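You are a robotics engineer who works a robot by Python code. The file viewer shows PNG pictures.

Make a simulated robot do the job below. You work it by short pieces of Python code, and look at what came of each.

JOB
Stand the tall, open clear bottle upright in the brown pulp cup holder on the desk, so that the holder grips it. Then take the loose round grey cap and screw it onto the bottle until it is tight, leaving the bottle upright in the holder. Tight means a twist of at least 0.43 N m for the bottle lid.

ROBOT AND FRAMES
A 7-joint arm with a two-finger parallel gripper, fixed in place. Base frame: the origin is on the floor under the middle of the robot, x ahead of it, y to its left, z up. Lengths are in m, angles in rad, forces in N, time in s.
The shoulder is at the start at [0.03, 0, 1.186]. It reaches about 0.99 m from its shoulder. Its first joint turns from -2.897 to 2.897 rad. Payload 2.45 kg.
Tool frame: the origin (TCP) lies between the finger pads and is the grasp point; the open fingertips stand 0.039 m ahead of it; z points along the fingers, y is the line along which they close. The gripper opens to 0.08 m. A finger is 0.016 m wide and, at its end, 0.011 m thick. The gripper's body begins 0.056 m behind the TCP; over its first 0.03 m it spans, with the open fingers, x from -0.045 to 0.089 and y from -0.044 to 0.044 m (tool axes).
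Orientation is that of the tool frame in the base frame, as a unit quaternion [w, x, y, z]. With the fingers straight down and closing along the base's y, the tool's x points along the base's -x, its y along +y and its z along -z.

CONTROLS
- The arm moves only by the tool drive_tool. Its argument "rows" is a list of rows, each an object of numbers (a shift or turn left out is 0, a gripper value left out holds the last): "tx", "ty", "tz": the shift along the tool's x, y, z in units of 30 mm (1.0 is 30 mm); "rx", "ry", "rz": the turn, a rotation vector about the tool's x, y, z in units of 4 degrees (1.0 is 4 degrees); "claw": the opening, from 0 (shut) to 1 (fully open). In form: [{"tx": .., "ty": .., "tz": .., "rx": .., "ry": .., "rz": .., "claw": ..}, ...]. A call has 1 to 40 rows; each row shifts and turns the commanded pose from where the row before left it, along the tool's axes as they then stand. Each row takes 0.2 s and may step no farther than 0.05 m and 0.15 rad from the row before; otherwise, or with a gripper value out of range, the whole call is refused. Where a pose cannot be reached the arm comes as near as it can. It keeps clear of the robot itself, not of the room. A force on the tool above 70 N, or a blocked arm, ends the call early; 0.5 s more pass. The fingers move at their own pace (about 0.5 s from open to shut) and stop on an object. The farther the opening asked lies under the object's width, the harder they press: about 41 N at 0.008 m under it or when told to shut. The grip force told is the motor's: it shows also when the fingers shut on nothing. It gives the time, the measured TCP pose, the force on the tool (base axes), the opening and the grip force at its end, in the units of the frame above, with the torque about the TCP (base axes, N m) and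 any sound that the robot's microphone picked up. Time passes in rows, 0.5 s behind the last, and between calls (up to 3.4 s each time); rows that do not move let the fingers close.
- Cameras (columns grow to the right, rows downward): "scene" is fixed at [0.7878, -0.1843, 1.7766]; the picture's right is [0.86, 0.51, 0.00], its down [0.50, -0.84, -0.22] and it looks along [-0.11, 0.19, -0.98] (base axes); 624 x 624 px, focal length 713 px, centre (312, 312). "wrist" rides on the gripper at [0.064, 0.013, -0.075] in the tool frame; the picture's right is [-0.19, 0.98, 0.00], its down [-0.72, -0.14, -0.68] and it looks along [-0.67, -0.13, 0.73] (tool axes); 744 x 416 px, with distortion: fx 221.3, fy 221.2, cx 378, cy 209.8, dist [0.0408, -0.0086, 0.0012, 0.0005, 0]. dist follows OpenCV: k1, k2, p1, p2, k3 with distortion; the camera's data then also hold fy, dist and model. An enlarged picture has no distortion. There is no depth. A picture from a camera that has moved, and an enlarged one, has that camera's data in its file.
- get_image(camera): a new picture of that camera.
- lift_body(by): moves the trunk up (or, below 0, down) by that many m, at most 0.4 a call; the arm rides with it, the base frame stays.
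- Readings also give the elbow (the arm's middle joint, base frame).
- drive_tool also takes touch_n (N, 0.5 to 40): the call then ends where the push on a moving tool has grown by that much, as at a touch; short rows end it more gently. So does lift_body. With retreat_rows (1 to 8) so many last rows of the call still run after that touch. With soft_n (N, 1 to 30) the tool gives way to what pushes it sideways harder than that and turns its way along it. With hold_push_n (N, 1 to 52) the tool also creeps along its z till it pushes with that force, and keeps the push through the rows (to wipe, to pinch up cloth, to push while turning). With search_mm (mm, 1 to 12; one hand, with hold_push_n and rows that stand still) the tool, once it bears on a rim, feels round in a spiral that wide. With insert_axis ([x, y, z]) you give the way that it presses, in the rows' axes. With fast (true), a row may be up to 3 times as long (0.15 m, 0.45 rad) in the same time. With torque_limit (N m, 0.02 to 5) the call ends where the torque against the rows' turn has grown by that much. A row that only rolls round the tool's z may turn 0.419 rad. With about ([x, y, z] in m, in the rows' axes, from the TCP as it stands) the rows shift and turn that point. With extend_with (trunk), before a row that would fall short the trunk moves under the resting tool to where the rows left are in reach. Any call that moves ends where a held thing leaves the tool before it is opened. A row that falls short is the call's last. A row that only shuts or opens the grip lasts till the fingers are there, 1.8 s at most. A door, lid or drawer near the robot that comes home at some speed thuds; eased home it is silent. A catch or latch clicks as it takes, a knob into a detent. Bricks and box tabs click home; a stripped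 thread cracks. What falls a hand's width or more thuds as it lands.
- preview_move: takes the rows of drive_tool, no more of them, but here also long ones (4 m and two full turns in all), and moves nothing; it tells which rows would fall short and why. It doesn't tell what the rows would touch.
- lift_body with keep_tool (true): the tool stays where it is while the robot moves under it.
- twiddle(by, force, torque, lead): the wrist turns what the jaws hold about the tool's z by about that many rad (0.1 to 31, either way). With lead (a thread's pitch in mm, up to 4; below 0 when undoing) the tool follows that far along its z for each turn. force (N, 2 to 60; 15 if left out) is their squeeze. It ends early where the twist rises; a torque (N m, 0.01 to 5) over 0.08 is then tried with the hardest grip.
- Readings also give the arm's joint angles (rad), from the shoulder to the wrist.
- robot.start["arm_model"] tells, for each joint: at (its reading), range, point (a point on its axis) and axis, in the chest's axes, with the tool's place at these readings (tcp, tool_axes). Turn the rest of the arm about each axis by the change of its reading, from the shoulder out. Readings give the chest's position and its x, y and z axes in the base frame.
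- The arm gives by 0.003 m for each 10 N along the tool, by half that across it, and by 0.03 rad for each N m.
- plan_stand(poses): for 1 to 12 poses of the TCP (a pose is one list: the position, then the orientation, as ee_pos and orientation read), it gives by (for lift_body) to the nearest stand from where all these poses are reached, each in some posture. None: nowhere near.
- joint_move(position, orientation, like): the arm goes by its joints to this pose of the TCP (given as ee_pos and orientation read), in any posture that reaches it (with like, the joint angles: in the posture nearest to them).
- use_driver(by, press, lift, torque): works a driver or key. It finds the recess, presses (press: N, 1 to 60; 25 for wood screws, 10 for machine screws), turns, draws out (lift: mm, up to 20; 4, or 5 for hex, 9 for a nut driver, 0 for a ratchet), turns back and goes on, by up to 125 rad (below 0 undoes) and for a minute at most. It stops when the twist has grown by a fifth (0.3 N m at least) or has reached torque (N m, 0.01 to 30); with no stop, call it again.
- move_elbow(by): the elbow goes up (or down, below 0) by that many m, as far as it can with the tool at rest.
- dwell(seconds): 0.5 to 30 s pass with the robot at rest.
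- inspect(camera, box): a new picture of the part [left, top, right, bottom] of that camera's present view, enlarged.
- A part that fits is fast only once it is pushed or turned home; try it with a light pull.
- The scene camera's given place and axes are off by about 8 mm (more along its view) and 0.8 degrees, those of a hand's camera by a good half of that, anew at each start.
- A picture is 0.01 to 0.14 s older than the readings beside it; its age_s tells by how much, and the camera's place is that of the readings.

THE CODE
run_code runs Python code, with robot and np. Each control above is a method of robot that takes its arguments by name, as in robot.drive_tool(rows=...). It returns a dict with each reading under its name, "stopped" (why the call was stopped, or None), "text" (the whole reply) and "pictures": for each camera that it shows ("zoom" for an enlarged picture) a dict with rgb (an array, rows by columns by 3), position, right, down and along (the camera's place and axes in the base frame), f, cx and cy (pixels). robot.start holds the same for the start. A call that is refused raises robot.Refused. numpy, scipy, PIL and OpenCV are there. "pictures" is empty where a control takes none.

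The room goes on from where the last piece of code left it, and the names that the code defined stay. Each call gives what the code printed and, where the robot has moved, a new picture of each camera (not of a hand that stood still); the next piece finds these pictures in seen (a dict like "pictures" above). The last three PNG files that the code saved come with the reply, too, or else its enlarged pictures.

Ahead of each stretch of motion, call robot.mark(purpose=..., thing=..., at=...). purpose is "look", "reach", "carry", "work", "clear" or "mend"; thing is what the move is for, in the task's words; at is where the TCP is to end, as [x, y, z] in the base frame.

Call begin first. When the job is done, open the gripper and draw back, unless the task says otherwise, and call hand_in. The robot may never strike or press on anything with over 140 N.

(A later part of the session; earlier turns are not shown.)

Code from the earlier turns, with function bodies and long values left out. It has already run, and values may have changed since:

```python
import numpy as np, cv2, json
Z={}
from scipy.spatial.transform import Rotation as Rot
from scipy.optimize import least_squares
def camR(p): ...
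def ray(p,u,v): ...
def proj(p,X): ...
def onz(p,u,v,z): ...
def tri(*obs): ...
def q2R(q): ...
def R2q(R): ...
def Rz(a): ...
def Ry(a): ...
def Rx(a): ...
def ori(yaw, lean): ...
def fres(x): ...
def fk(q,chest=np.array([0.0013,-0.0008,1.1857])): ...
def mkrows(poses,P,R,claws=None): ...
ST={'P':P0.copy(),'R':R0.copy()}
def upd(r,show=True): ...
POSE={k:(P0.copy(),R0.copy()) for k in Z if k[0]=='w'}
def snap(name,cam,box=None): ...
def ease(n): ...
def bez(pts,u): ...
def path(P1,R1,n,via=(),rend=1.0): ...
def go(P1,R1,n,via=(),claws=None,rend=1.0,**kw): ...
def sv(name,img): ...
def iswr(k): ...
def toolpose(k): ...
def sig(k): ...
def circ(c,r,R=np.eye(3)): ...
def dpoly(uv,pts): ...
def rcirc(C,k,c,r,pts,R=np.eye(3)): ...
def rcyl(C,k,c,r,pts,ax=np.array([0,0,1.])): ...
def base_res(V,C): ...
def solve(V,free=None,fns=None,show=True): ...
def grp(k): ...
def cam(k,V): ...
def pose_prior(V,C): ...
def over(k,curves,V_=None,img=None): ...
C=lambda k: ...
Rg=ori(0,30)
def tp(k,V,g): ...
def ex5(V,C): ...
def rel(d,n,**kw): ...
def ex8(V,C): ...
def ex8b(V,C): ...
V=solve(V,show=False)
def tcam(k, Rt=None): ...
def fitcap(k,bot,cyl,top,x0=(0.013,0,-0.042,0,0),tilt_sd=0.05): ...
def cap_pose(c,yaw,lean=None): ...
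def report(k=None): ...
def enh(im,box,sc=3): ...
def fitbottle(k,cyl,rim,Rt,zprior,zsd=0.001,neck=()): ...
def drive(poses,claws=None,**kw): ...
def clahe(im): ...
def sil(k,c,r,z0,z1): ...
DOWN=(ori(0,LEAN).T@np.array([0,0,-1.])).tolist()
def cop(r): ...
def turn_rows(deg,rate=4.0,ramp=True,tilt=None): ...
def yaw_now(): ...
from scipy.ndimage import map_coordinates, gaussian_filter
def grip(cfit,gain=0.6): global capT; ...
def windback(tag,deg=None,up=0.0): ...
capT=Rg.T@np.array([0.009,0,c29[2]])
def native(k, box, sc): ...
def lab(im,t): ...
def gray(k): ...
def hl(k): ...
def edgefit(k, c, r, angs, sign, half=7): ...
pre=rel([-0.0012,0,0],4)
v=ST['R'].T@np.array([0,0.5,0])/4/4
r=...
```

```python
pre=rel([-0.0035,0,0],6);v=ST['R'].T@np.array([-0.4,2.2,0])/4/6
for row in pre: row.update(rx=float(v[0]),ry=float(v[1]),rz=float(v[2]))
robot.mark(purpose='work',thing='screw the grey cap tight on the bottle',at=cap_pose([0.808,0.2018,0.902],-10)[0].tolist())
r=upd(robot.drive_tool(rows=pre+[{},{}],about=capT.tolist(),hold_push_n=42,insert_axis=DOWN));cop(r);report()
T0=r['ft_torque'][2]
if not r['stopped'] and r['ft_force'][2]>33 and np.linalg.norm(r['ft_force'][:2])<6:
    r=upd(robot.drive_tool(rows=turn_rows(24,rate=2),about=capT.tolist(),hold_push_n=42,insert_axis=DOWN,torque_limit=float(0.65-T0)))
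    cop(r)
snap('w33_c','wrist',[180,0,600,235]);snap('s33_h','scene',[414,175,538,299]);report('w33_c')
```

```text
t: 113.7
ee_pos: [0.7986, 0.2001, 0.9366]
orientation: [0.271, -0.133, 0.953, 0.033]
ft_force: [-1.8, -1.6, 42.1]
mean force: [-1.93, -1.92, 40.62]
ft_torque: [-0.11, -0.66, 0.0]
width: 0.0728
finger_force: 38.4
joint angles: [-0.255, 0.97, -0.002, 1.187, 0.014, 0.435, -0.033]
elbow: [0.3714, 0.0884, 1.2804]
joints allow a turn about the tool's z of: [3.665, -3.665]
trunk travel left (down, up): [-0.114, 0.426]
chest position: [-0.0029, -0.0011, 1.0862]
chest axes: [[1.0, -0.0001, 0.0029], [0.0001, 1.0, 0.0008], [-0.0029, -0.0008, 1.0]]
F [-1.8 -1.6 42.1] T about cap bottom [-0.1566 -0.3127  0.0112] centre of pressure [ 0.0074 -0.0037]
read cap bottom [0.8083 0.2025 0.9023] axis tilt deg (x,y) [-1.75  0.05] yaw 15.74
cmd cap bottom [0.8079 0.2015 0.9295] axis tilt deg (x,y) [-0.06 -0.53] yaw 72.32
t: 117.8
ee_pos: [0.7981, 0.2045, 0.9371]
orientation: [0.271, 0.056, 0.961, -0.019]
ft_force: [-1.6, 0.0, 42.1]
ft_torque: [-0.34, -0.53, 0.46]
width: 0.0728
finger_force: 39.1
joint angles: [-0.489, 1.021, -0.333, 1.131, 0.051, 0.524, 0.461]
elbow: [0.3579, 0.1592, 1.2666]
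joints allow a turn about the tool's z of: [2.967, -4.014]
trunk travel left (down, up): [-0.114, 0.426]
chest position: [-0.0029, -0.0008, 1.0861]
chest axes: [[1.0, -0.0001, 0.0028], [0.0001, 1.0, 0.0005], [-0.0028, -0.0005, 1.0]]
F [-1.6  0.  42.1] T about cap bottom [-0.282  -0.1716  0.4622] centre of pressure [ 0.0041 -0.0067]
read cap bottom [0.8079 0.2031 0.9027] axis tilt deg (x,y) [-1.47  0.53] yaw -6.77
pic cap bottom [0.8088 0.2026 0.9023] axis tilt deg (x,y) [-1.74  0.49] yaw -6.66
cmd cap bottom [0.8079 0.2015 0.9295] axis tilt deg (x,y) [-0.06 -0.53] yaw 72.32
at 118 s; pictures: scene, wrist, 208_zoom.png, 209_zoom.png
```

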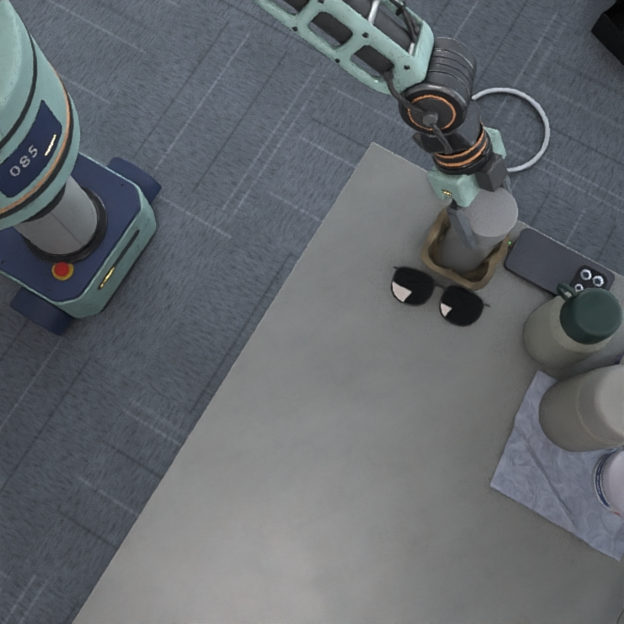

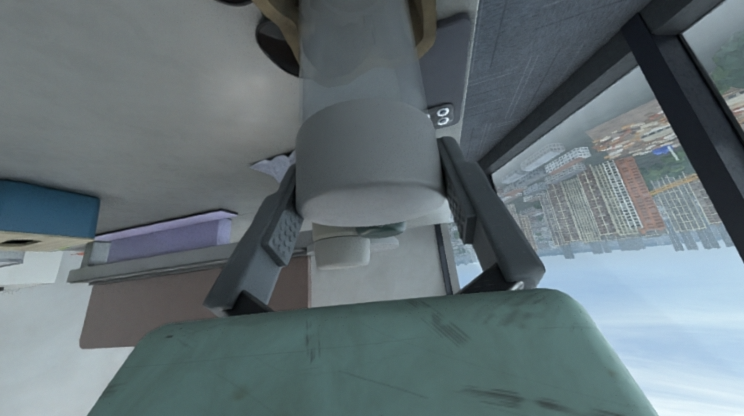

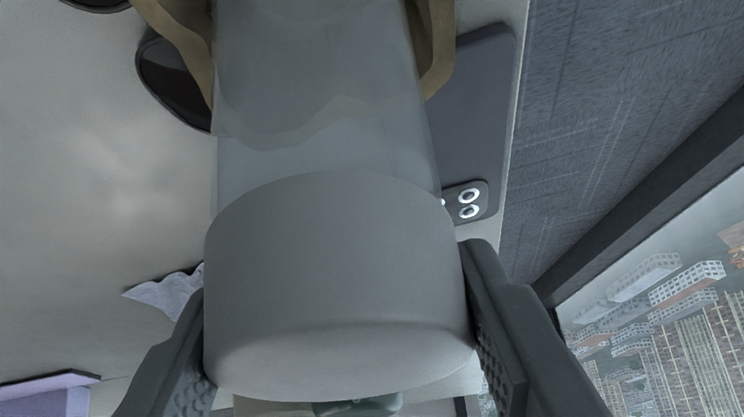

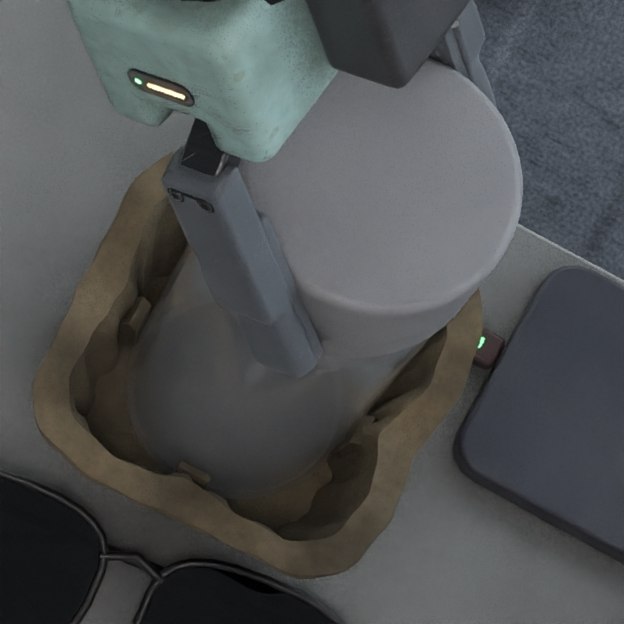

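```python
robot.mark(purpose='work',thing='screw the grey cap tight on the bottle',at=cap_pose([0.808,0.2025,0.902],-31)[0].tolist())
r=upd(robot.drive_tool(rows=turn_rows(24,rate=2.4,ramp=False),about=capT.tolist(),hold_push_n=42,insert_axis=DOWN,torque_limit=0.35))
cop(r)
snap('w34_c','wrist',[180,0,600,235]);snap('s34_h','scene',[414,175,538,299]);report('w34_c')
```

```text
t: 120.2
ee_pos: [0.8002, 0.2088, 0.9358]
orientation: [0.261, 0.255, 0.928, -0.074]
ft_force: [0.1, -1.5, 43.5]
ft_torque: [-0.69, -0.32, 0.47]
width: 0.0728
finger_force: 39.2
joint angles: [-0.606, 1.15, -0.562, 0.941, 0.082, 0.789, 0.927]
elbow: [0.3599, 0.2016, 1.2223]
joints allow a turn about the tool's z of: [2.443, -4.363]
trunk travel left (down, up): [-0.114, 0.426]
chest position: [-0.0029, -0.001, 1.0861]
chest axes: [[1.0, -0.0001, 0.0028], [0.0001, 1.0, 0.0007], [-0.0028, -0.0007, 1.0]]
F [ 0.1 -1.5 43.5] T about cap bottom [-0.4127  0.0499  0.4821] centre of pressure [-0.0011 -0.0095]
read cap bottom [0.8086 0.2036 0.9014] axis tilt deg (x,y) [-1.15  0.97] yaw -30.8
pic cap bottom [0.8088 0.2034 0.9012] axis tilt deg (x,y) [-1.29  1.08] yaw -30.76
cmd cap bottom [0.8079 0.2015 0.9295] axis tilt deg (x,y) [-0.06 -0.53] yaw 72.32
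at 120 s; pictures: scene, wrist, 212_zoom.png, 213_zoom.png
```

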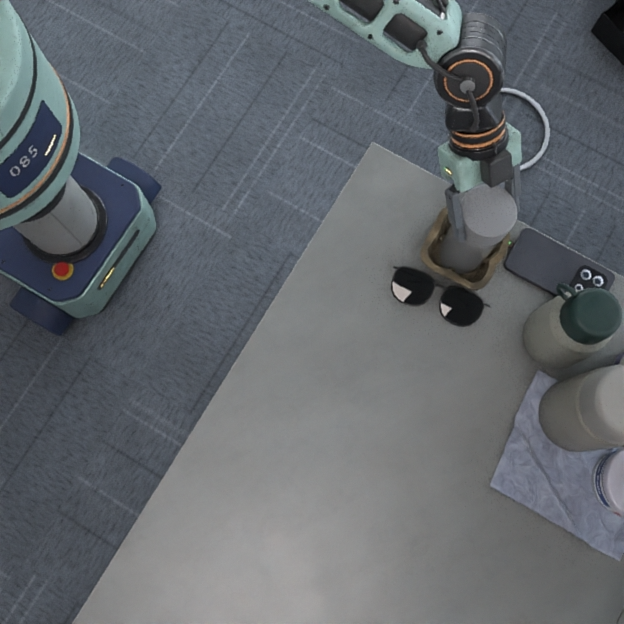

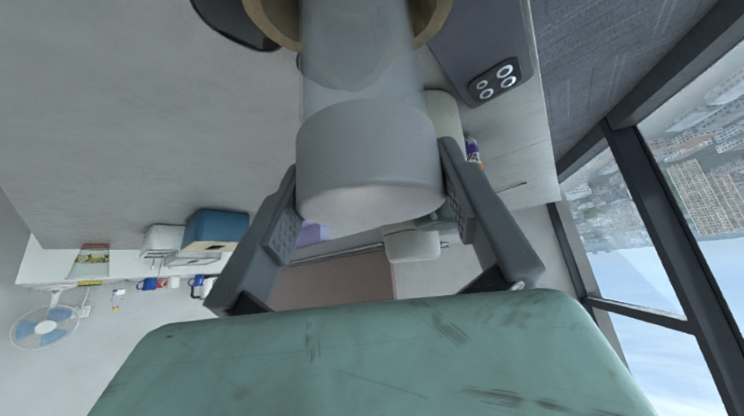

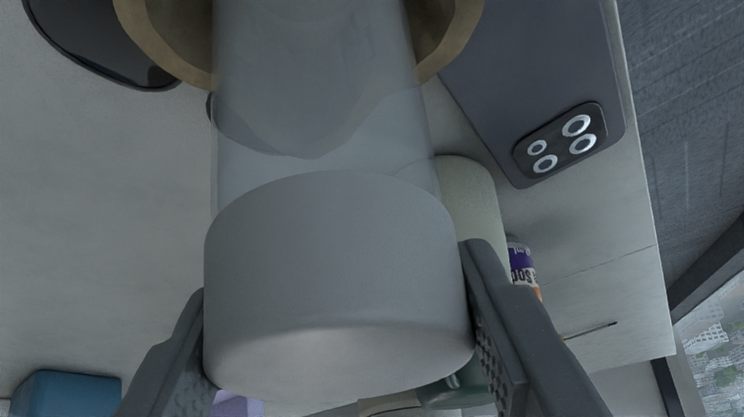

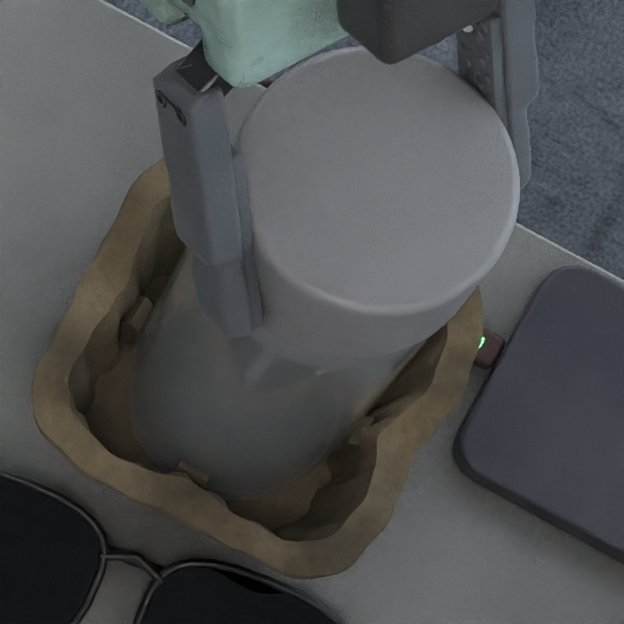

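```python
pre=rel([-0.0008,0,0],3);v=ST['R'].T@np.array([0.7,0.6,0])/4/3
for row in pre: row.update(rx=float(v[0]),ry=float(v[1]),rz=float(v[2]))
robot.mark(purpose='work',thing='screw the grey cap tight on the bottle',at=cap_pose([0.808,0.203,0.9015],-47)[0].tolist())
r=upd(robot.drive_tool(rows=pre+turn_rows(16.5,rate=2.1,ramp=False),about=capT.tolist(),hold_push_n=52,insert_axis=DOWN,torque_limit=0.45))
cop(r)
snap('w35_c','wrist',[180,0,600,235]);snap('s35_h','scene',[414,175,538,299]);report('w35_c')
```

```text
t: 122.8
ee_pos: [0.8011, 0.211, 0.9376]
orientation: [0.244, 0.386, 0.883, -0.108]
ft_force: [0.8, -0.9, 52.7]
ft_torque: [-0.85, -0.08, 0.45]
width: 0.0728
finger_force: 38.8
joint angles: [-0.585, 1.271, -0.635, 0.691, 0.105, 1.065, 1.208]
elbow: [0.376, 0.2017, 1.1719]
joints allow a turn about the tool's z of: [1.92, -4.538]
trunk travel left (down, up): [-0.114, 0.426]
chest position: [-0.0031, -0.0011, 1.0842]
chest axes: [[1.0, -0.0001, 0.0035], [0.0001, 1.0, 0.001], [-0.0035, -0.001, 1.0]]
F [ 0.8 -0.9 52.7] T about cap bottom [-0.4455  0.2868  0.4501] centre of pressure [-0.0054 -0.0085]
read cap bottom [0.8075 0.2039 0.9031] axis tilt deg (x,y) [-0.55  0.79] yaw -47.26
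pic cap bottom [0.8069 0.2018 0.9018] axis tilt deg (x,y) [-0.74  0.82] yaw -47.26
cmd cap bottom [0.8079 0.2015 0.9295] axis tilt deg (x,y) [-0.06 -0.53] yaw 72.32
at 123 s; pictures: scene, wrist, 216_zoom.png, 217_zoom.png
```

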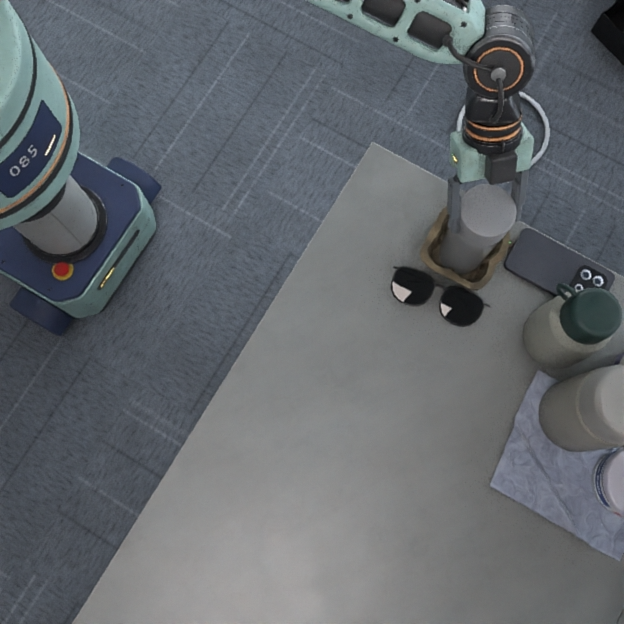

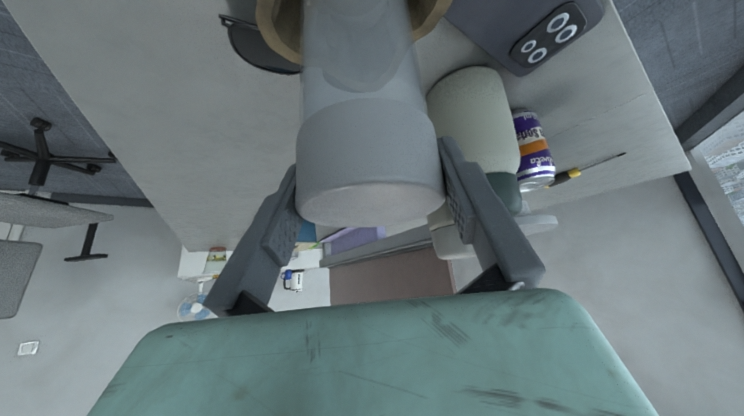

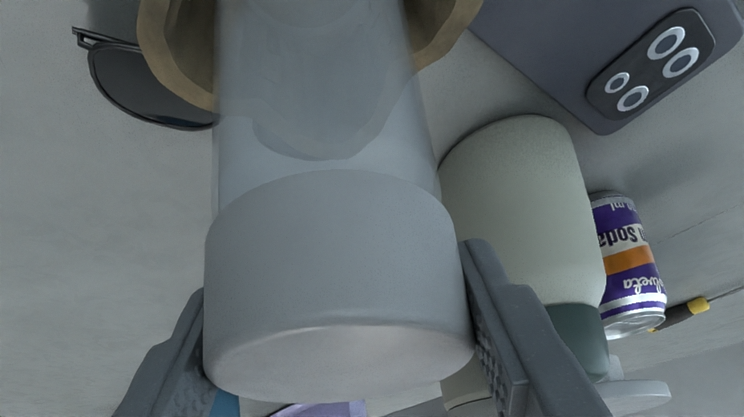

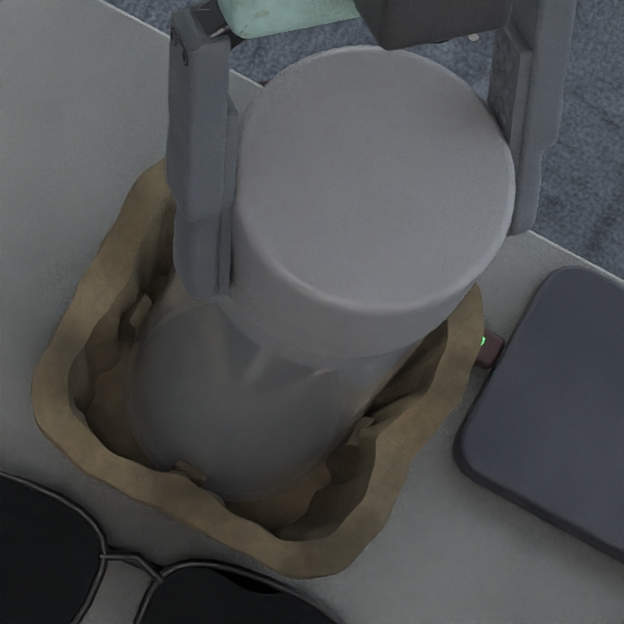

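```python
print(robot.preview_move(rows=mkrows([cap_pose([0.8075,0.203,0.875],y) for y in (-50,-54,-58)],*cap_pose([0.8075,0.203,0.875],-47.3)))['text'])
r=upd(robot.drive_tool(rows=[{}]*3,hold_push_n=52,insert_axis=DOWN));cop(r)
T0=r['ft_torque'][2]
r=upd(robot.drive_tool(rows=turn_rows(8,rate=2.0,ramp=False),about=capT.tolist(),hold_push_n=52,insert_axis=DOWN,torque_limit=float(max(0.1,0.58-T0))))
cop(r)
snap('w36_c','wrist',[180,0,600,235]);snap('s36_h','scene',[414,175,538,299]);report('w36_c')
```

```text
every row is in reach
t: 123.6
ee_pos: [0.8009, 0.211, 0.9376]
orientation: [0.244, 0.39, 0.881, -0.108]
ft_force: [0.4, -1.4, 52.5]
mean force: [0.73, -1.08, 52.12]
ft_torque: [-0.81, -0.1, 0.22]
width: 0.0728
finger_force: 39.0
joint angles: [-0.585, 1.272, -0.637, 0.688, 0.106, 1.07, 1.218]
elbow: [0.376, 0.2017, 1.1719]
joints allow a turn about the tool's z of: [1.92, -4.538]
trunk travel left (down, up): [-0.114, 0.426]
chest position: [-0.003, -0.0011, 1.0842]
chest axes: [[1.0, -0.0001, 0.0034], [0.0001, 1.0, 0.0009], [-0.0034, -0.0009, 1.0]]
F [ 0.4 -1.4 52.5] T about cap bottom [-0.3895  0.2519  0.2262] centre of pressure [-0.0048 -0.0074]
t: 125.5
ee_pos: [0.8001, 0.2126, 0.9358]
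orientation: [0.236, 0.448, 0.853, -0.126]
ft_force: [0.7, -2.5, 52.1]
ft_torque: [-0.76, 0.03, 0.49]
width: 0.0728
finger_force: 39.1
joint angles: [-0.539, 1.354, -0.656, 0.487, 0.115, 1.244, 1.346]
elbow: [0.387, 0.1862, 1.1409]
joints allow a turn about the tool's z of: [1.745, -4.538]
trunk travel left (down, up): [-0.114, 0.426]
chest position: [-0.0029, -0.0012, 1.0841]
chest axes: [[1.0, -0.0001, 0.0033], [0.0001, 1.0, 0.0011], [-0.0033, -0.0011, 1.0]]
F [ 0.7 -2.5 52.1] T about cap bottom [-0.2572  0.3331  0.4978] centre of pressure [-0.0064 -0.0049]
read cap bottom [0.8055 0.2046 0.9014] axis tilt deg (x,y) [-0.42  0.97] yaw -55.47
pic cap bottom [0.8056 0.2043 0.9021] axis tilt deg (x,y) [-0.46  0.91] yaw -55.33
cmd cap bottom [0.8079 0.2015 0.9295] axis tilt deg (x,y) [-0.06 -0.53] yaw 72.32
at 126 s; pictures: scene, wrist, 222_zoom.png, 223_zoom.png
```

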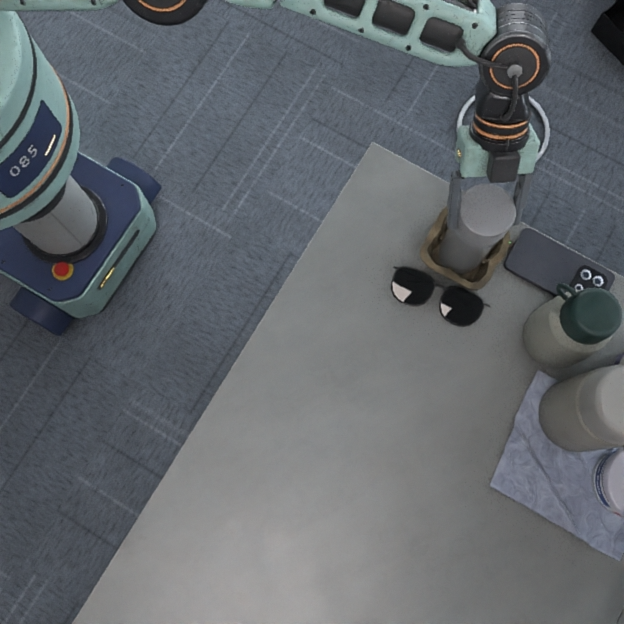

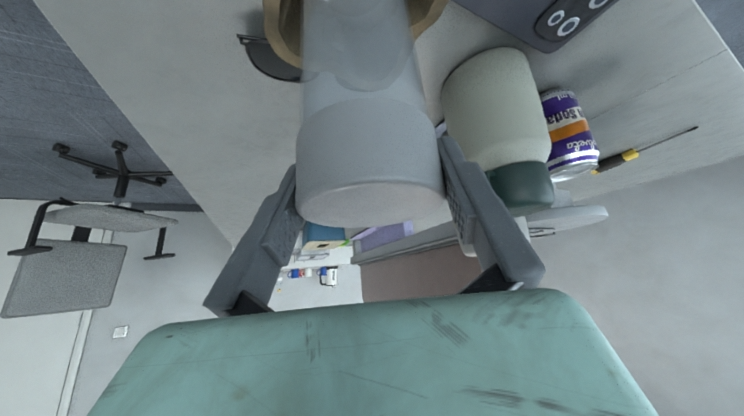

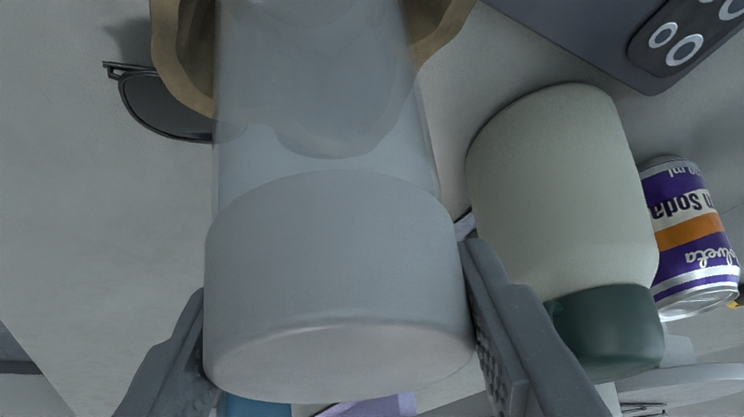

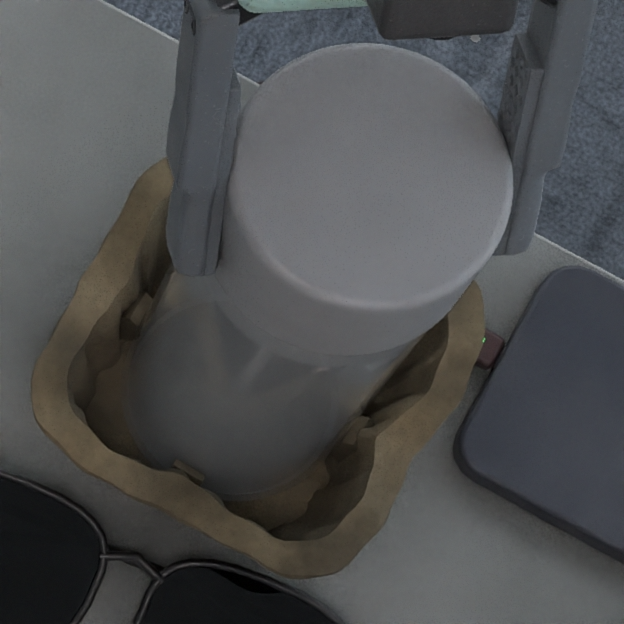

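```python
def capc(k):
    c=np.array([0.807,0.2005,0.938])
    for it in range(3):
        pts=np.vstack([edgefit(k,c,0.036,np.radians(np.arange(68,100,3)),-1),edgefit(k,c,0.036,np.radians(np.arange(128,165,3)),-1),edgefit(k,c,0.036,np.radians(np.arange(-15,12,3)),-1),edgefit(k,c,0.036,np.radians(np.arange(-110,-40,5)),-1)])
        f=least_squares(lambda x:dpoly(proj(C(k),circ([x[0],x[1],0.938],0.036)),pts),c[:2],x_scale=0.001,loss='soft_l1');c[:2]=f.x
    return proj(C(k),c)[0]
def hp(k,s1=1.2,s2=8): g=Z[k]['rgb'].astype('f4').mean(2);return (gaussian_filter(g,s1)-gaussian_filter(g,s2)).astype('f4')
def tm(k0,k,box,m=12,**kw):
    a=hp(k0,**kw)[box[1]:box[3],box[0]:box[2]];b=hp(k,**kw)[box[1]-m:box[3]+m,box[0]-m:box[2]+m]
    R=cv2.matchTemplate(b,a,cv2.TM_CCOEFF_NORMED);R2=cv2.resize(R,None,fx=10,fy=10,interpolation=cv2.INTER_CUBIC);j,i=np.unravel_index(R2.argmax(),R2.shape)
    return np.array([(i+.5)/10-.5-m,(j+.5)/10-.5-m]),R.max()
ang={'s21_h':118,'s22_h':118,'s24_h':236,'s25_h':236,'s26_h':354,'s27_h':354,'s28_h':472,'s29_h':472,'s34_h':568,'s35_h':585,'s36_h':593}
c0=capc('s22_h');u=np.array([1.04,-1.56])/3.5;w=np.array([1.56,1.04])/1.875
for k,a in ang.items():
    dc=capc(k)-c0;d1,q1=tm('s22_h',k,[205,345,300,410]) if False else tm('s22_h',k,[215,372,300,410]);d2,q2=tm('s22_h',k,[108,400,178,480],s2=4)
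    print(k,a,'cap',np.round(dc,1),'shoulder',np.round(d1,1),round(q1,2),'base',np.round(d2,1),round(q2,2),'dz vs shoulder %.2f (cross %.1f) vs base %.2f (cross %.1f)'%((dc-d1)@u,(dc-d1)@w,(dc-1.2*d2)@u,(dc-1.2*d2)@w))
ks=['s21_h','s24_h','s26_h','s28_h','s34_h','s36_h']
ims=[]
for k in ks:
    d=capc(k)-c0;A=np.array([[2.4,0,-2.4*(215+d[0])],[0,2.4,-2.4*(290+d[1])]]);im=clahe(cv2.warpAffine(Z[k]['rgb'],A,(480,312),flags=cv2.INTER_CUBIC));ims.append(lab(im,k+' %d'%ang[k]))
sv('a',np.vstack([np.hstack(ims[:3]),np.hstack(ims[3:])]))
```

```text
s21_h 118 cap [ 0.6 -1.5] shoulder [ 0.3 -0.6] 0.96 base [-0.6 -0.3] 0.99 dz vs shoulder 0.51 (cross -0.3) vs base 0.87 (cross 0.5)
s22_h 118 cap [0. 0.] shoulder [ 0.2 -0.2] 1.0 base [0.6 0.3] 1.0 dz vs shoulder -0.19 (cross -0.1) vs base -0.01 (cross -0.8)
s24_h 236 cap [-0.1 -3.7] shoulder [ 0.4 -2.3] 0.93 base [-0.3 -3.6] 0.95 dz vs shoulder 0.43 (cross -1.2) vs base -0.16 (cross 0.6)
s25_h 236 cap [2.2 3.4] shoulder [2.6 1.4] 0.92 base [-0.3 -3.6] 0.96 dz vs shoulder -0.95 (cross 0.8) vs base -2.61 (cross 6.4)
s26_h 354 cap [-1.2  1.5] shoulder [0.3 0.3] 0.96 base [-2.4 -4.6] 0.96 dz vs shoulder -0.99 (cross -0.6) vs base -2.60 (cross 5.3)
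s27_h 354 cap [-2.6  5.4] shoulder [1.3 0.4] 0.95 base [-2.4 -4.6] 0.95 dz vs shoulder -3.38 (cross -0.6) vs base -4.74 (cross 6.2)
s28_h 472 cap [-2.8  2.1] shoulder [ 0.4 -1.6] 0.94 base [-3.4 -6.4] 0.96 dz vs shoulder -2.59 (cross -0.6) vs base -3.99 (cross 6.6)
s29_h 472 cap [1.2 2.6] shoulder [ 3.4 -2.6] 0.92 base [-1.4 -7.6] 0.93 dz vs shoulder -2.99 (cross 1.0) vs base -4.35 (cross 8.9)
s34_h 568 cap [8.1 5.2] shoulder [11.  -5.6] 0.86 base [ -0.8 -12.4] 0.89 dz vs shoulder -5.66 (cross 3.5) vs base -6.20 (cross 18.6)
s35_h 585 cap [4.1 3.6] shoulder [ 8.4 -4.8] 0.86 base [  2.7 -12.4] 0.79 dz vs shoulder -5.03 (cross 1.0) vs base -7.95 (cross 11.0)
s36_h 593 cap [1.6 1.3] shoulder [ 7.4 -6.6] 0.86 base [  6.6 -12.4] 0.74 dz vs shoulder -5.23 (cross -0.4) vs base -9.10 (cross 3.6)
at 126 s; pictures: a.png
```

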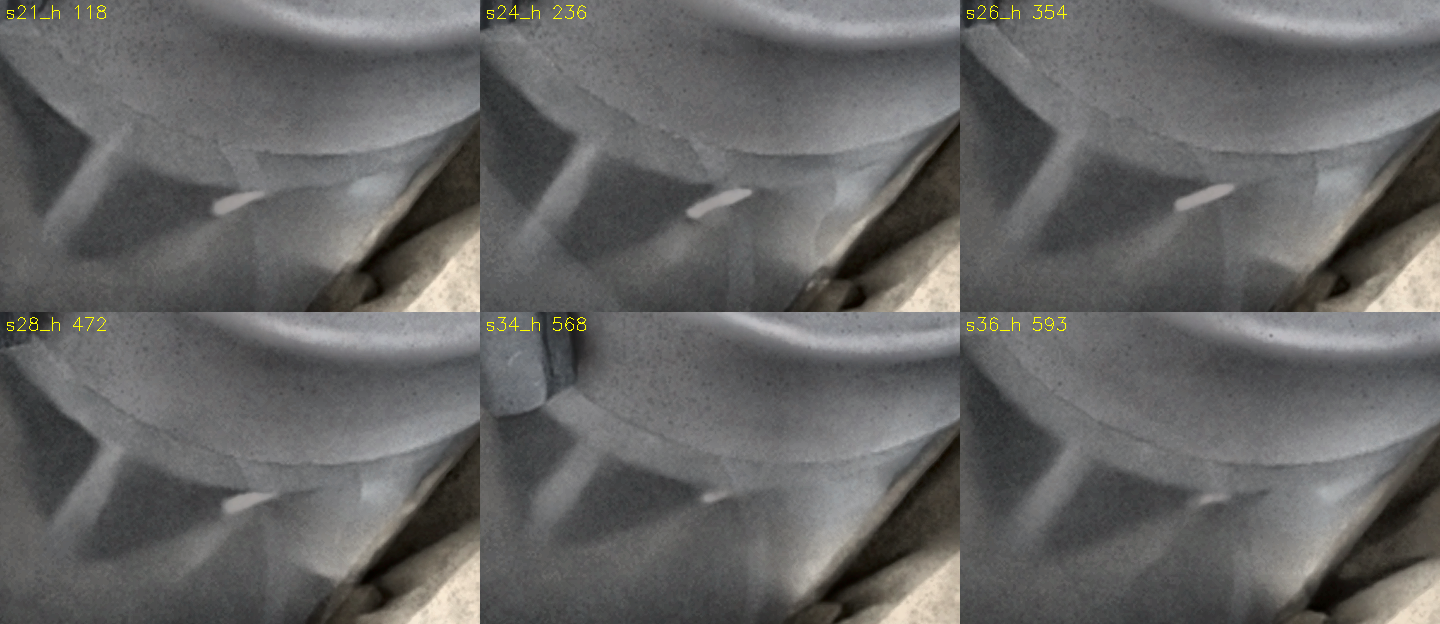

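```python
def autocap(k,x0=(0.009,0,-0.035)):
    g=gaussian_filter(Z[k]['rgb'].astype(float),(0.8,0.8,0));p=tcam(k);x=np.r_[x0,0,0];rc=V['rc'][0];cH=V['cH'][0]
    def pts3(x):
        R=Rot.from_rotvec([x[3],x[4],0]).as_matrix();o=[]
        for a in np.radians(np.arange(112,236,3)):o.append([x[:3]+R@np.array([rc*np.cos(b),rc*np.sin(b),0]) for b in(a,a+.01)])
        for a in np.radians(np.arange(-80,62,4)):o.append([x[:3]+R@np.array([(rc-.001)*np.cos(b),(rc-.001)*np.sin(b),cH-.0003]) for b in(a,a+.01)])
        d=R.T@(x[:3]-p['position']);a=np.arctan2(d[1],d[0]);b=np.arccos(rc/np.linalg.norm(d[:2]))
        for sg in(1,-1):
            for z in np.arange(0.003,0.03,0.002):o.append([x[:3]+R@np.array([rc*np.cos(a+np.pi+sg*b),rc*np.sin(a+np.pi+sg*b),zz]) for zz in(z,z+.0003)])
        o=np.array(o);q=proj(p,o[:,0]);t=proj(p,o[:,1])-q;t/=np.linalg.norm(t,axis=1)[:,None];return q,np.c_[t[:,1],-t[:,0]]
    for half in(9,4,2.5):
        q,n=pts3(x);ss=np.arange(-half,half,0.2);E=[]
        for qq,nn in zip(q,n):
            pr=np.array([np.mean([map_coordinates(g[...,c],[qq[1]+ss*nn[1]+j*nn[0],qq[0]+ss*nn[0]-j*nn[1]],order=1,mode='nearest') for j in(-2,0,2)],0) for c in range(3)])
            d=np.linalg.norm(np.gradient(gaussian_filter(pr,(0,2.5),mode='nearest'),axis=1),axis=0);E.append(qq+ss[d.argmax()]*nn)
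        E=np.array(E);ok=q[:,1]<410
        f=least_squares(lambda y:np.r_[(((pts3(y)[0]-E)*n).sum(1))[ok]/0.7,y[3:]/0.02],x,x_scale=0.001,loss='cauchy');x=f.x
    return x
ser={'w21_c':118,'w22_c':118,'w24_c':236,'w26_c':354,'w28_c':472,'w34_c':568,'w35_c':585,'w36_c':593}
CAP={}
for k,z in zip(ser,[-0.042,-0.041,-0.0373,-0.0368,-0.0346,-0.0335,-0.0335,-0.0335]):
    CAP[k]=autocap(k,(0.009,0,z));print(k,CAP[k][:3]*1000,np.degrees(CAP[k][3:]))
def relpose(ref,k,feats,show=False):
    # track planar patches round known 3D points from ref into k, then solve k's tool pose
    pr=C(ref);pk=C(k);gr=Z[ref]['rgb'].astype('f4').mean(2);gk=Z[k]['rgb'].astype('f4').mean(2);obs=[]
    for X,nrm,h in feats:
        u0=proj(pr,X)[0];uu,vv=np.meshgrid(np.arange(-h,h+.1,.5),np.arange(-h,h+.1,.5));U=uu+u0[0];Vv=vv+u0[1]
        D=np.stack([(U-pr['cx'])/pr['f'],(Vv-pr['cy'])/pr['f'],U*0+1],-1)@camR(pr).T;t=((X-pr['position'])@nrm)/(D@nrm);W=pr['position']+D*t[...,None]
        q=proj(pk,W.reshape(-1,3));uk=proj(pk,X)[0]
        if q.min()<0 or q[:,0].max()>743 or q[:,1].max()>416: continue
        A=map_coordinates(gaussian_filter(gr,0.8),[Vv.ravel(),U.ravel()],order=1);A=(A-A.mean())/A.std();gs=gaussian_filter(gk,0.8)
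        def rs(d):B=map_coordinates(gs,[q[:,1]+d[1],q[:,0]+d[0]],order=1,mode='nearest');return (B-B.mean())/(B.std()+1e-6)-A
        best=min(((np.mean(rs((a,b))**2),a,b) for a in range(-6,7,2) for b in range(-6,7,2)))
        f=least_squares(lambda d:rs(d-100),np.array(best[1:])+100.,diff_step=2e-3);ncc=1-np.mean(f.fun**2)/2
        if ncc>0.85: obs.append((X,uk+f.x-100))
    X=np.array([o[0] for o in obs]);UV=np.array([o[1] for o in obs])
    def mk(x):
        q=dict(pk);R=Rot.from_rotvec(x[3:]).as_matrix()@camR(pk);q['position']=pk['position']+x[:3];q['right'],q['down'],q['along']=R.T;return q
    f=least_squares(lambda x:np.r_[(proj(mk(x),X)-UV).ravel()/0.3,x[:3]/0.001,x[3:]/0.002],np.zeros(6),x_scale=0.001,loss='soft_l1')
    q=mk(f.x);tc=tcam(k);cw=q['position']+camR(q)@camR(tc).T@(CAP[k][:3]-tc['position'])
    return cw,len(obs),np.round(np.median(abs(f.fun)),2)
ref='w28_c';up=np.array([0,0,1.])
def atdist(u,v,xy):
    o,d=ray(C(ref),u,v);return o+d*np.linalg.norm(np.array(xy)-o[:2])/np.linalg.norm(d[:2])
feats=[(onz(C(ref),u,v,z),up,h) for u,v,z,h in[(655,56,.762,14),(668,77,.762,14),(607,94,.762,11),(621,110,.762,12),(74,25,.7627,10),(594,138,.752,10),(677,315,.757,12),(718,45,.758,12)]]
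for u,v,ob in [(613,268,[('w34_c',520,291),('w36_c',693,247)]),(620,325,[('w36_c',706,300),('w35_c',636,322)]),(600,213,[('w36_c',660,168),('w35_c',610,203)])]:
    X,e=tri((C(ref),u,v),*[(C(k),a,b) for k,a,b in ob]);print(X,e)
for u,v in[(608,245),(620,295),(622,325)]:
    X=atdist(u,v,[1.07,0.085]);feats.append((X,-C(ref)['along'],16))
for k,a in ser.items():
    P,R=toolpose(k);print(k,a,relpose(ref,k,feats[:8]),'by readings',((P+R@Rg.T@CAP[k][:3]+POSE[k][0]+POSE[k][1]@Rg.T@CAP[k][:3])/2))
```

```text
w21_c [  8.3735  -0.3488 -42.1121] [-0.201  -0.0937]
w22_c [  8.8569  -1.1106 -41.4212] [-0.0197  0.0548]
w24_c [  8.5213  -0.2988 -37.8466] [-0.2505 -0.2686]
w26_c [  8.7965  -0.3146 -37.4434] [-0.2392  0.0137]
w28_c [  9.0273  -0.3134 -34.9581] [-0.1572 -0.0901]
w34_c [ 10.636   -0.1765 -34.8894] [0.4388 1.1861]
w35_c [ 10.9203  -0.1899 -34.8771] [0.3577 0.3598]
w36_c [ 11.0312  -0.2344 -34.8922] [0.3362 0.2035]
[1.0586 0.1964 0.8334] [0.0014, 0.0083, 0.0096]
[1.1425 0.1642 0.8515] [0.0031, 0.0021, 0.002]
[1.0065 0.2144 0.8161] [0.001, 0.0018, 0.0013]
w21_c 118 (array([0.8068, 0.2004, 0.9041]), 7, np.float64(0.27)) by readings [0.8063 0.2012 0.9049]
w22_c 118 (array([0.807 , 0.2002, 0.9041]), 7, np.float64(0.25)) by readings [0.8073 0.2008 0.9044]
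w24_c 236 (array([0.8066, 0.2014, 0.9031]), 7, np.float64(0.32)) by readings [0.8054 0.2019 0.9043]
w26_c 354 (array([0.8072, 0.2009, 0.9016]), 8, np.float64(0.15)) by readings [0.8065 0.2011 0.9027]
w28_c 472 (array([0.807 , 0.2007, 0.9013]), 8, np.float64(0.0)) by readings [0.8063 0.2009 0.9019]
w34_c 568 (array([0.8098, 0.2026, 0.901 ]), 6, np.float64(0.21)) by readings [0.81   0.2025 0.9011]
w35_c 585 (array([0.8087, 0.2011, 0.9008]), 7, np.float64(0.18)) by readings [0.8084 0.2013 0.9022]
w36_c 593 (array([0.8079, 0.201 , 0.9005]), 4, np.float64(0.56)) by readings [0.8065 0.2027 0.9015]
at 126 s; pictures: none, as the robot has not moved
```

```python
capT=Rg.T@np.array([0.011,0,-0.0349])
pre=rel([0.0018,0.0010,0],4);v=ST['R'].T@np.array([-0.5,-1.2,0])/4/4
for row in pre: row.update(rx=float(v[0]),ry=float(v[1]),rz=float(v[2]))
robot.mark(purpose='work',thing='screw the grey cap tight (ease off and wind back for a last stroke)',at=cap_pose([0.8085,0.2015,0.902],53)[0].tolist())
r=upd(robot.drive_tool(rows=pre+[{}]*3,about=capT.tolist(),hold_push_n=2,insert_axis=DOWN));cop(r);report()
if r['ft_force'][2]<7:
    r=upd(robot.drive_tool(rows=[{'claw':1.0}]))
snap('w37_c','wrist',[180,0,600,235]);snap('s37_h','scene',[414,175,538,299]);report('w37_c')
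CAP['w37_c']=autocap('w37_c',(0.011,0,-0.034));print(CAP['w37_c']);print(relpose(ref,'w37_c',feats[:8]))
```

```text
t: 127.1
ee_pos: [0.8019, 0.2112, 0.9372]
orientation: [0.227, 0.457, 0.851, -0.125]
ft_force: [-1.5, -0.4, 3.2]
mean force: [-0.57, -0.12, 3.85]
ft_torque: [-0.13, 0.14, -0.02]
width: 0.0728
finger_force: 40.2
joint angles: [-0.532, 1.347, -0.651, 0.483, 0.12, 1.262, 1.356]
elbow: [0.389, 0.1826, 1.1439]
joints allow a turn about the tool's z of: [1.745, -4.538]
trunk travel left (down, up): [-0.114, 0.426]
chest position: [-0.0003, 0.0002, 1.0858]
chest axes: [[1.0, -0.0001, -0.0002], [0.0001, 1.0, -0.0001], [0.0002, 0.0001, 1.0]]
F [-1.5 -0.4  3.2] T about cap bottom [-0.0863  0.1066 -0.0037] centre of pressure [-0.0333 -0.027 ]
read cap bottom [0.8078 0.2019 0.9023] axis tilt deg (x,y) [0.23 0.19] yaw -56.55
cmd cap bottom [0.8085 0.2034 0.9292] axis tilt deg (x,y) [-0.06 -0.53] yaw 72.32
t: 128.1
ee_pos: [0.8041, 0.2121, 0.9343]
orientation: [0.227, 0.459, 0.85, -0.123]
ft_force: [-0.4, 0.5, 0.9]
mean force: [-0.46, -0.38, 1.28]
ft_torque: [0.04, 0.0, -0.01]
width: 0.0799
finger_force: 0.1
joint angles: [-0.532, 1.349, -0.649, 0.483, 0.124, 1.257, 1.358]
elbow: [0.3903, 0.182, 1.1418]
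joints allow a turn about the tool's z of: [1.745, -4.538]
trunk travel left (down, up): [-0.114, 0.426]
chest position: [-0.0001, 0.0003, 1.0859]
chest axes: [[1.0, -0.0001, -0.0005], [0.0001, 1.0, -0.0002], [0.0005, 0.0002, 1.0]]
read cap bottom [0.8101 0.2029 0.8994] axis tilt deg (x,y) [ 0.07 -0.04] yaw -56.75
pic cap bottom [0.8096 0.2008 0.9011] axis tilt deg (x,y) [-0.1   0.06] yaw -56.56
cmd cap bottom [0.8085 0.2034 0.9292] axis tilt deg (x,y) [-0.06 -0.53] yaw 72.32
[ 0.0108 -0.0008 -0.0333 -0.001  -0.0093]
(array([0.8089, 0.2011, 0.9009]), 4, np.float64(0.35))
at 128 s; pictures: scene, wrist, 227_zoom.png, 228_zoom.png
```

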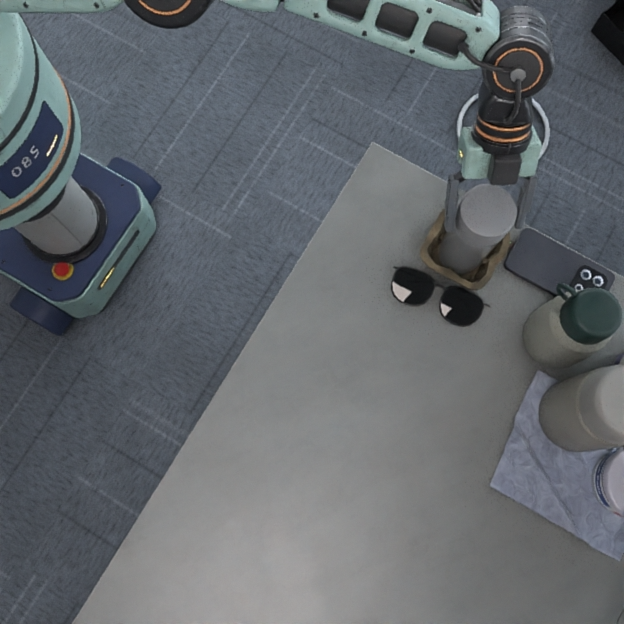

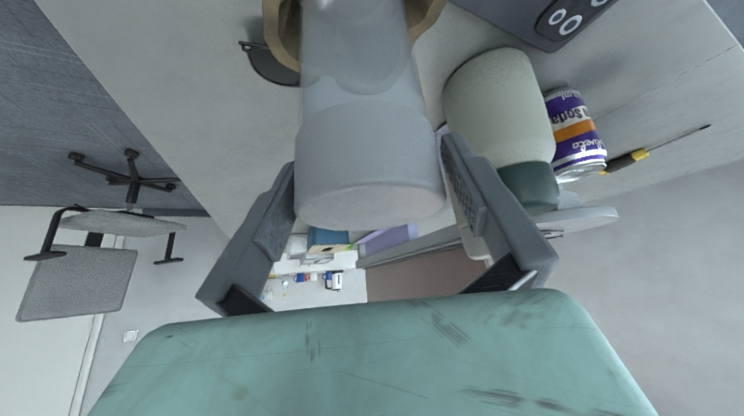

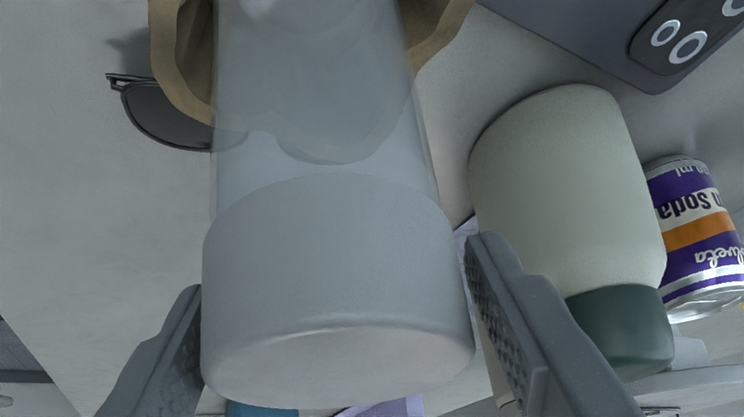

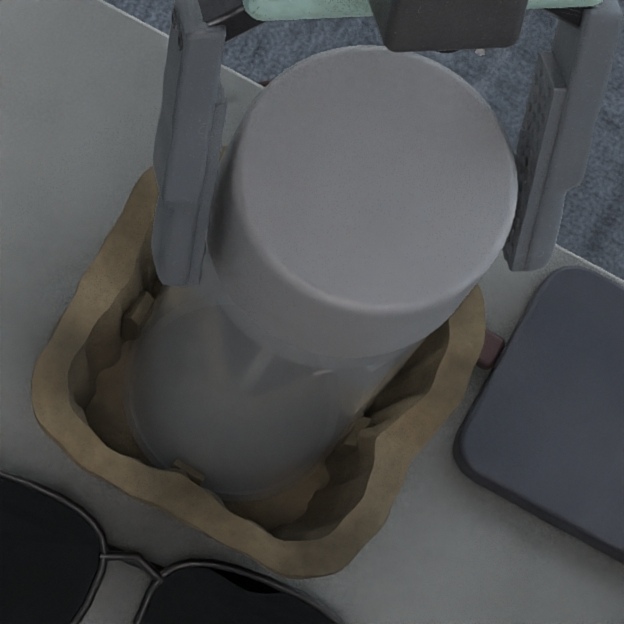

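```python
snap('w37_r','wrist',[400,0,640,134]);snap('w37_l','wrist',[200,10,400,122])
capT=Rg.T@np.array([0.0108,0,-0.0333])
rows=turn_rows(-106,rate=6.5);d=ST['R'].T@np.array([-0.0006,-0.0003,0.0015])/0.03;rows[0].update(tx=float(d[0]),ty=float(d[1]),tz=float(d[2]))
r=upd(robot.drive_tool(rows=rows,about=capT.tolist(),touch_n=4))
snap('w38_c','wrist',[180,0,600,235]);report('w38_c')
CAP['w38_c']=autocap('w38_c',(0.011,0,-0.034));print(CAP['w38_c'])
```

```text
t: 132.3
ee_pos: [0.8015, 0.193, 0.937]
orientation: [0.232, -0.406, 0.878, 0.107]
ft_force: [0.7, -0.4, -0.1]
ft_torque: [-0.01, 0.02, -0.02]
width: 0.0799
finger_force: 0.0
joint angles: [0.037, 1.066, 0.424, 1.045, -0.03, 0.675, -0.74]
elbow: [0.4032, 0.0026, 1.249]
joints allow a turn about the tool's z of: [4.189, -2.618]
trunk travel left (down, up): [-0.114, 0.426]
chest position: [-0.0003, 0.0002, 1.0859]
chest axes: [[1.0, -0.0001, -0.0003], [0.0001, 1.0, -0.0001], [0.0003, 0.0001, 1.0]]
read cap bottom [0.8084 0.201  0.9036] axis tilt deg (x,y) [0.24 0.33] yaw 49.63
pic cap bottom [0.8087 0.2018 0.9031] axis tilt deg (x,y) [0.27 0.05] yaw 49.58
cmd cap bottom [0.8084 0.2032 0.9308] axis tilt deg (x,y) [-0.06 -0.53] yaw 72.32
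[ 0.0136  0.0013 -0.0345  0.0001 -0.0128]
at 132 s; pictures: scene, wrist, 230_zoom.png, 231_zoom.png, 233_zoom.png
```

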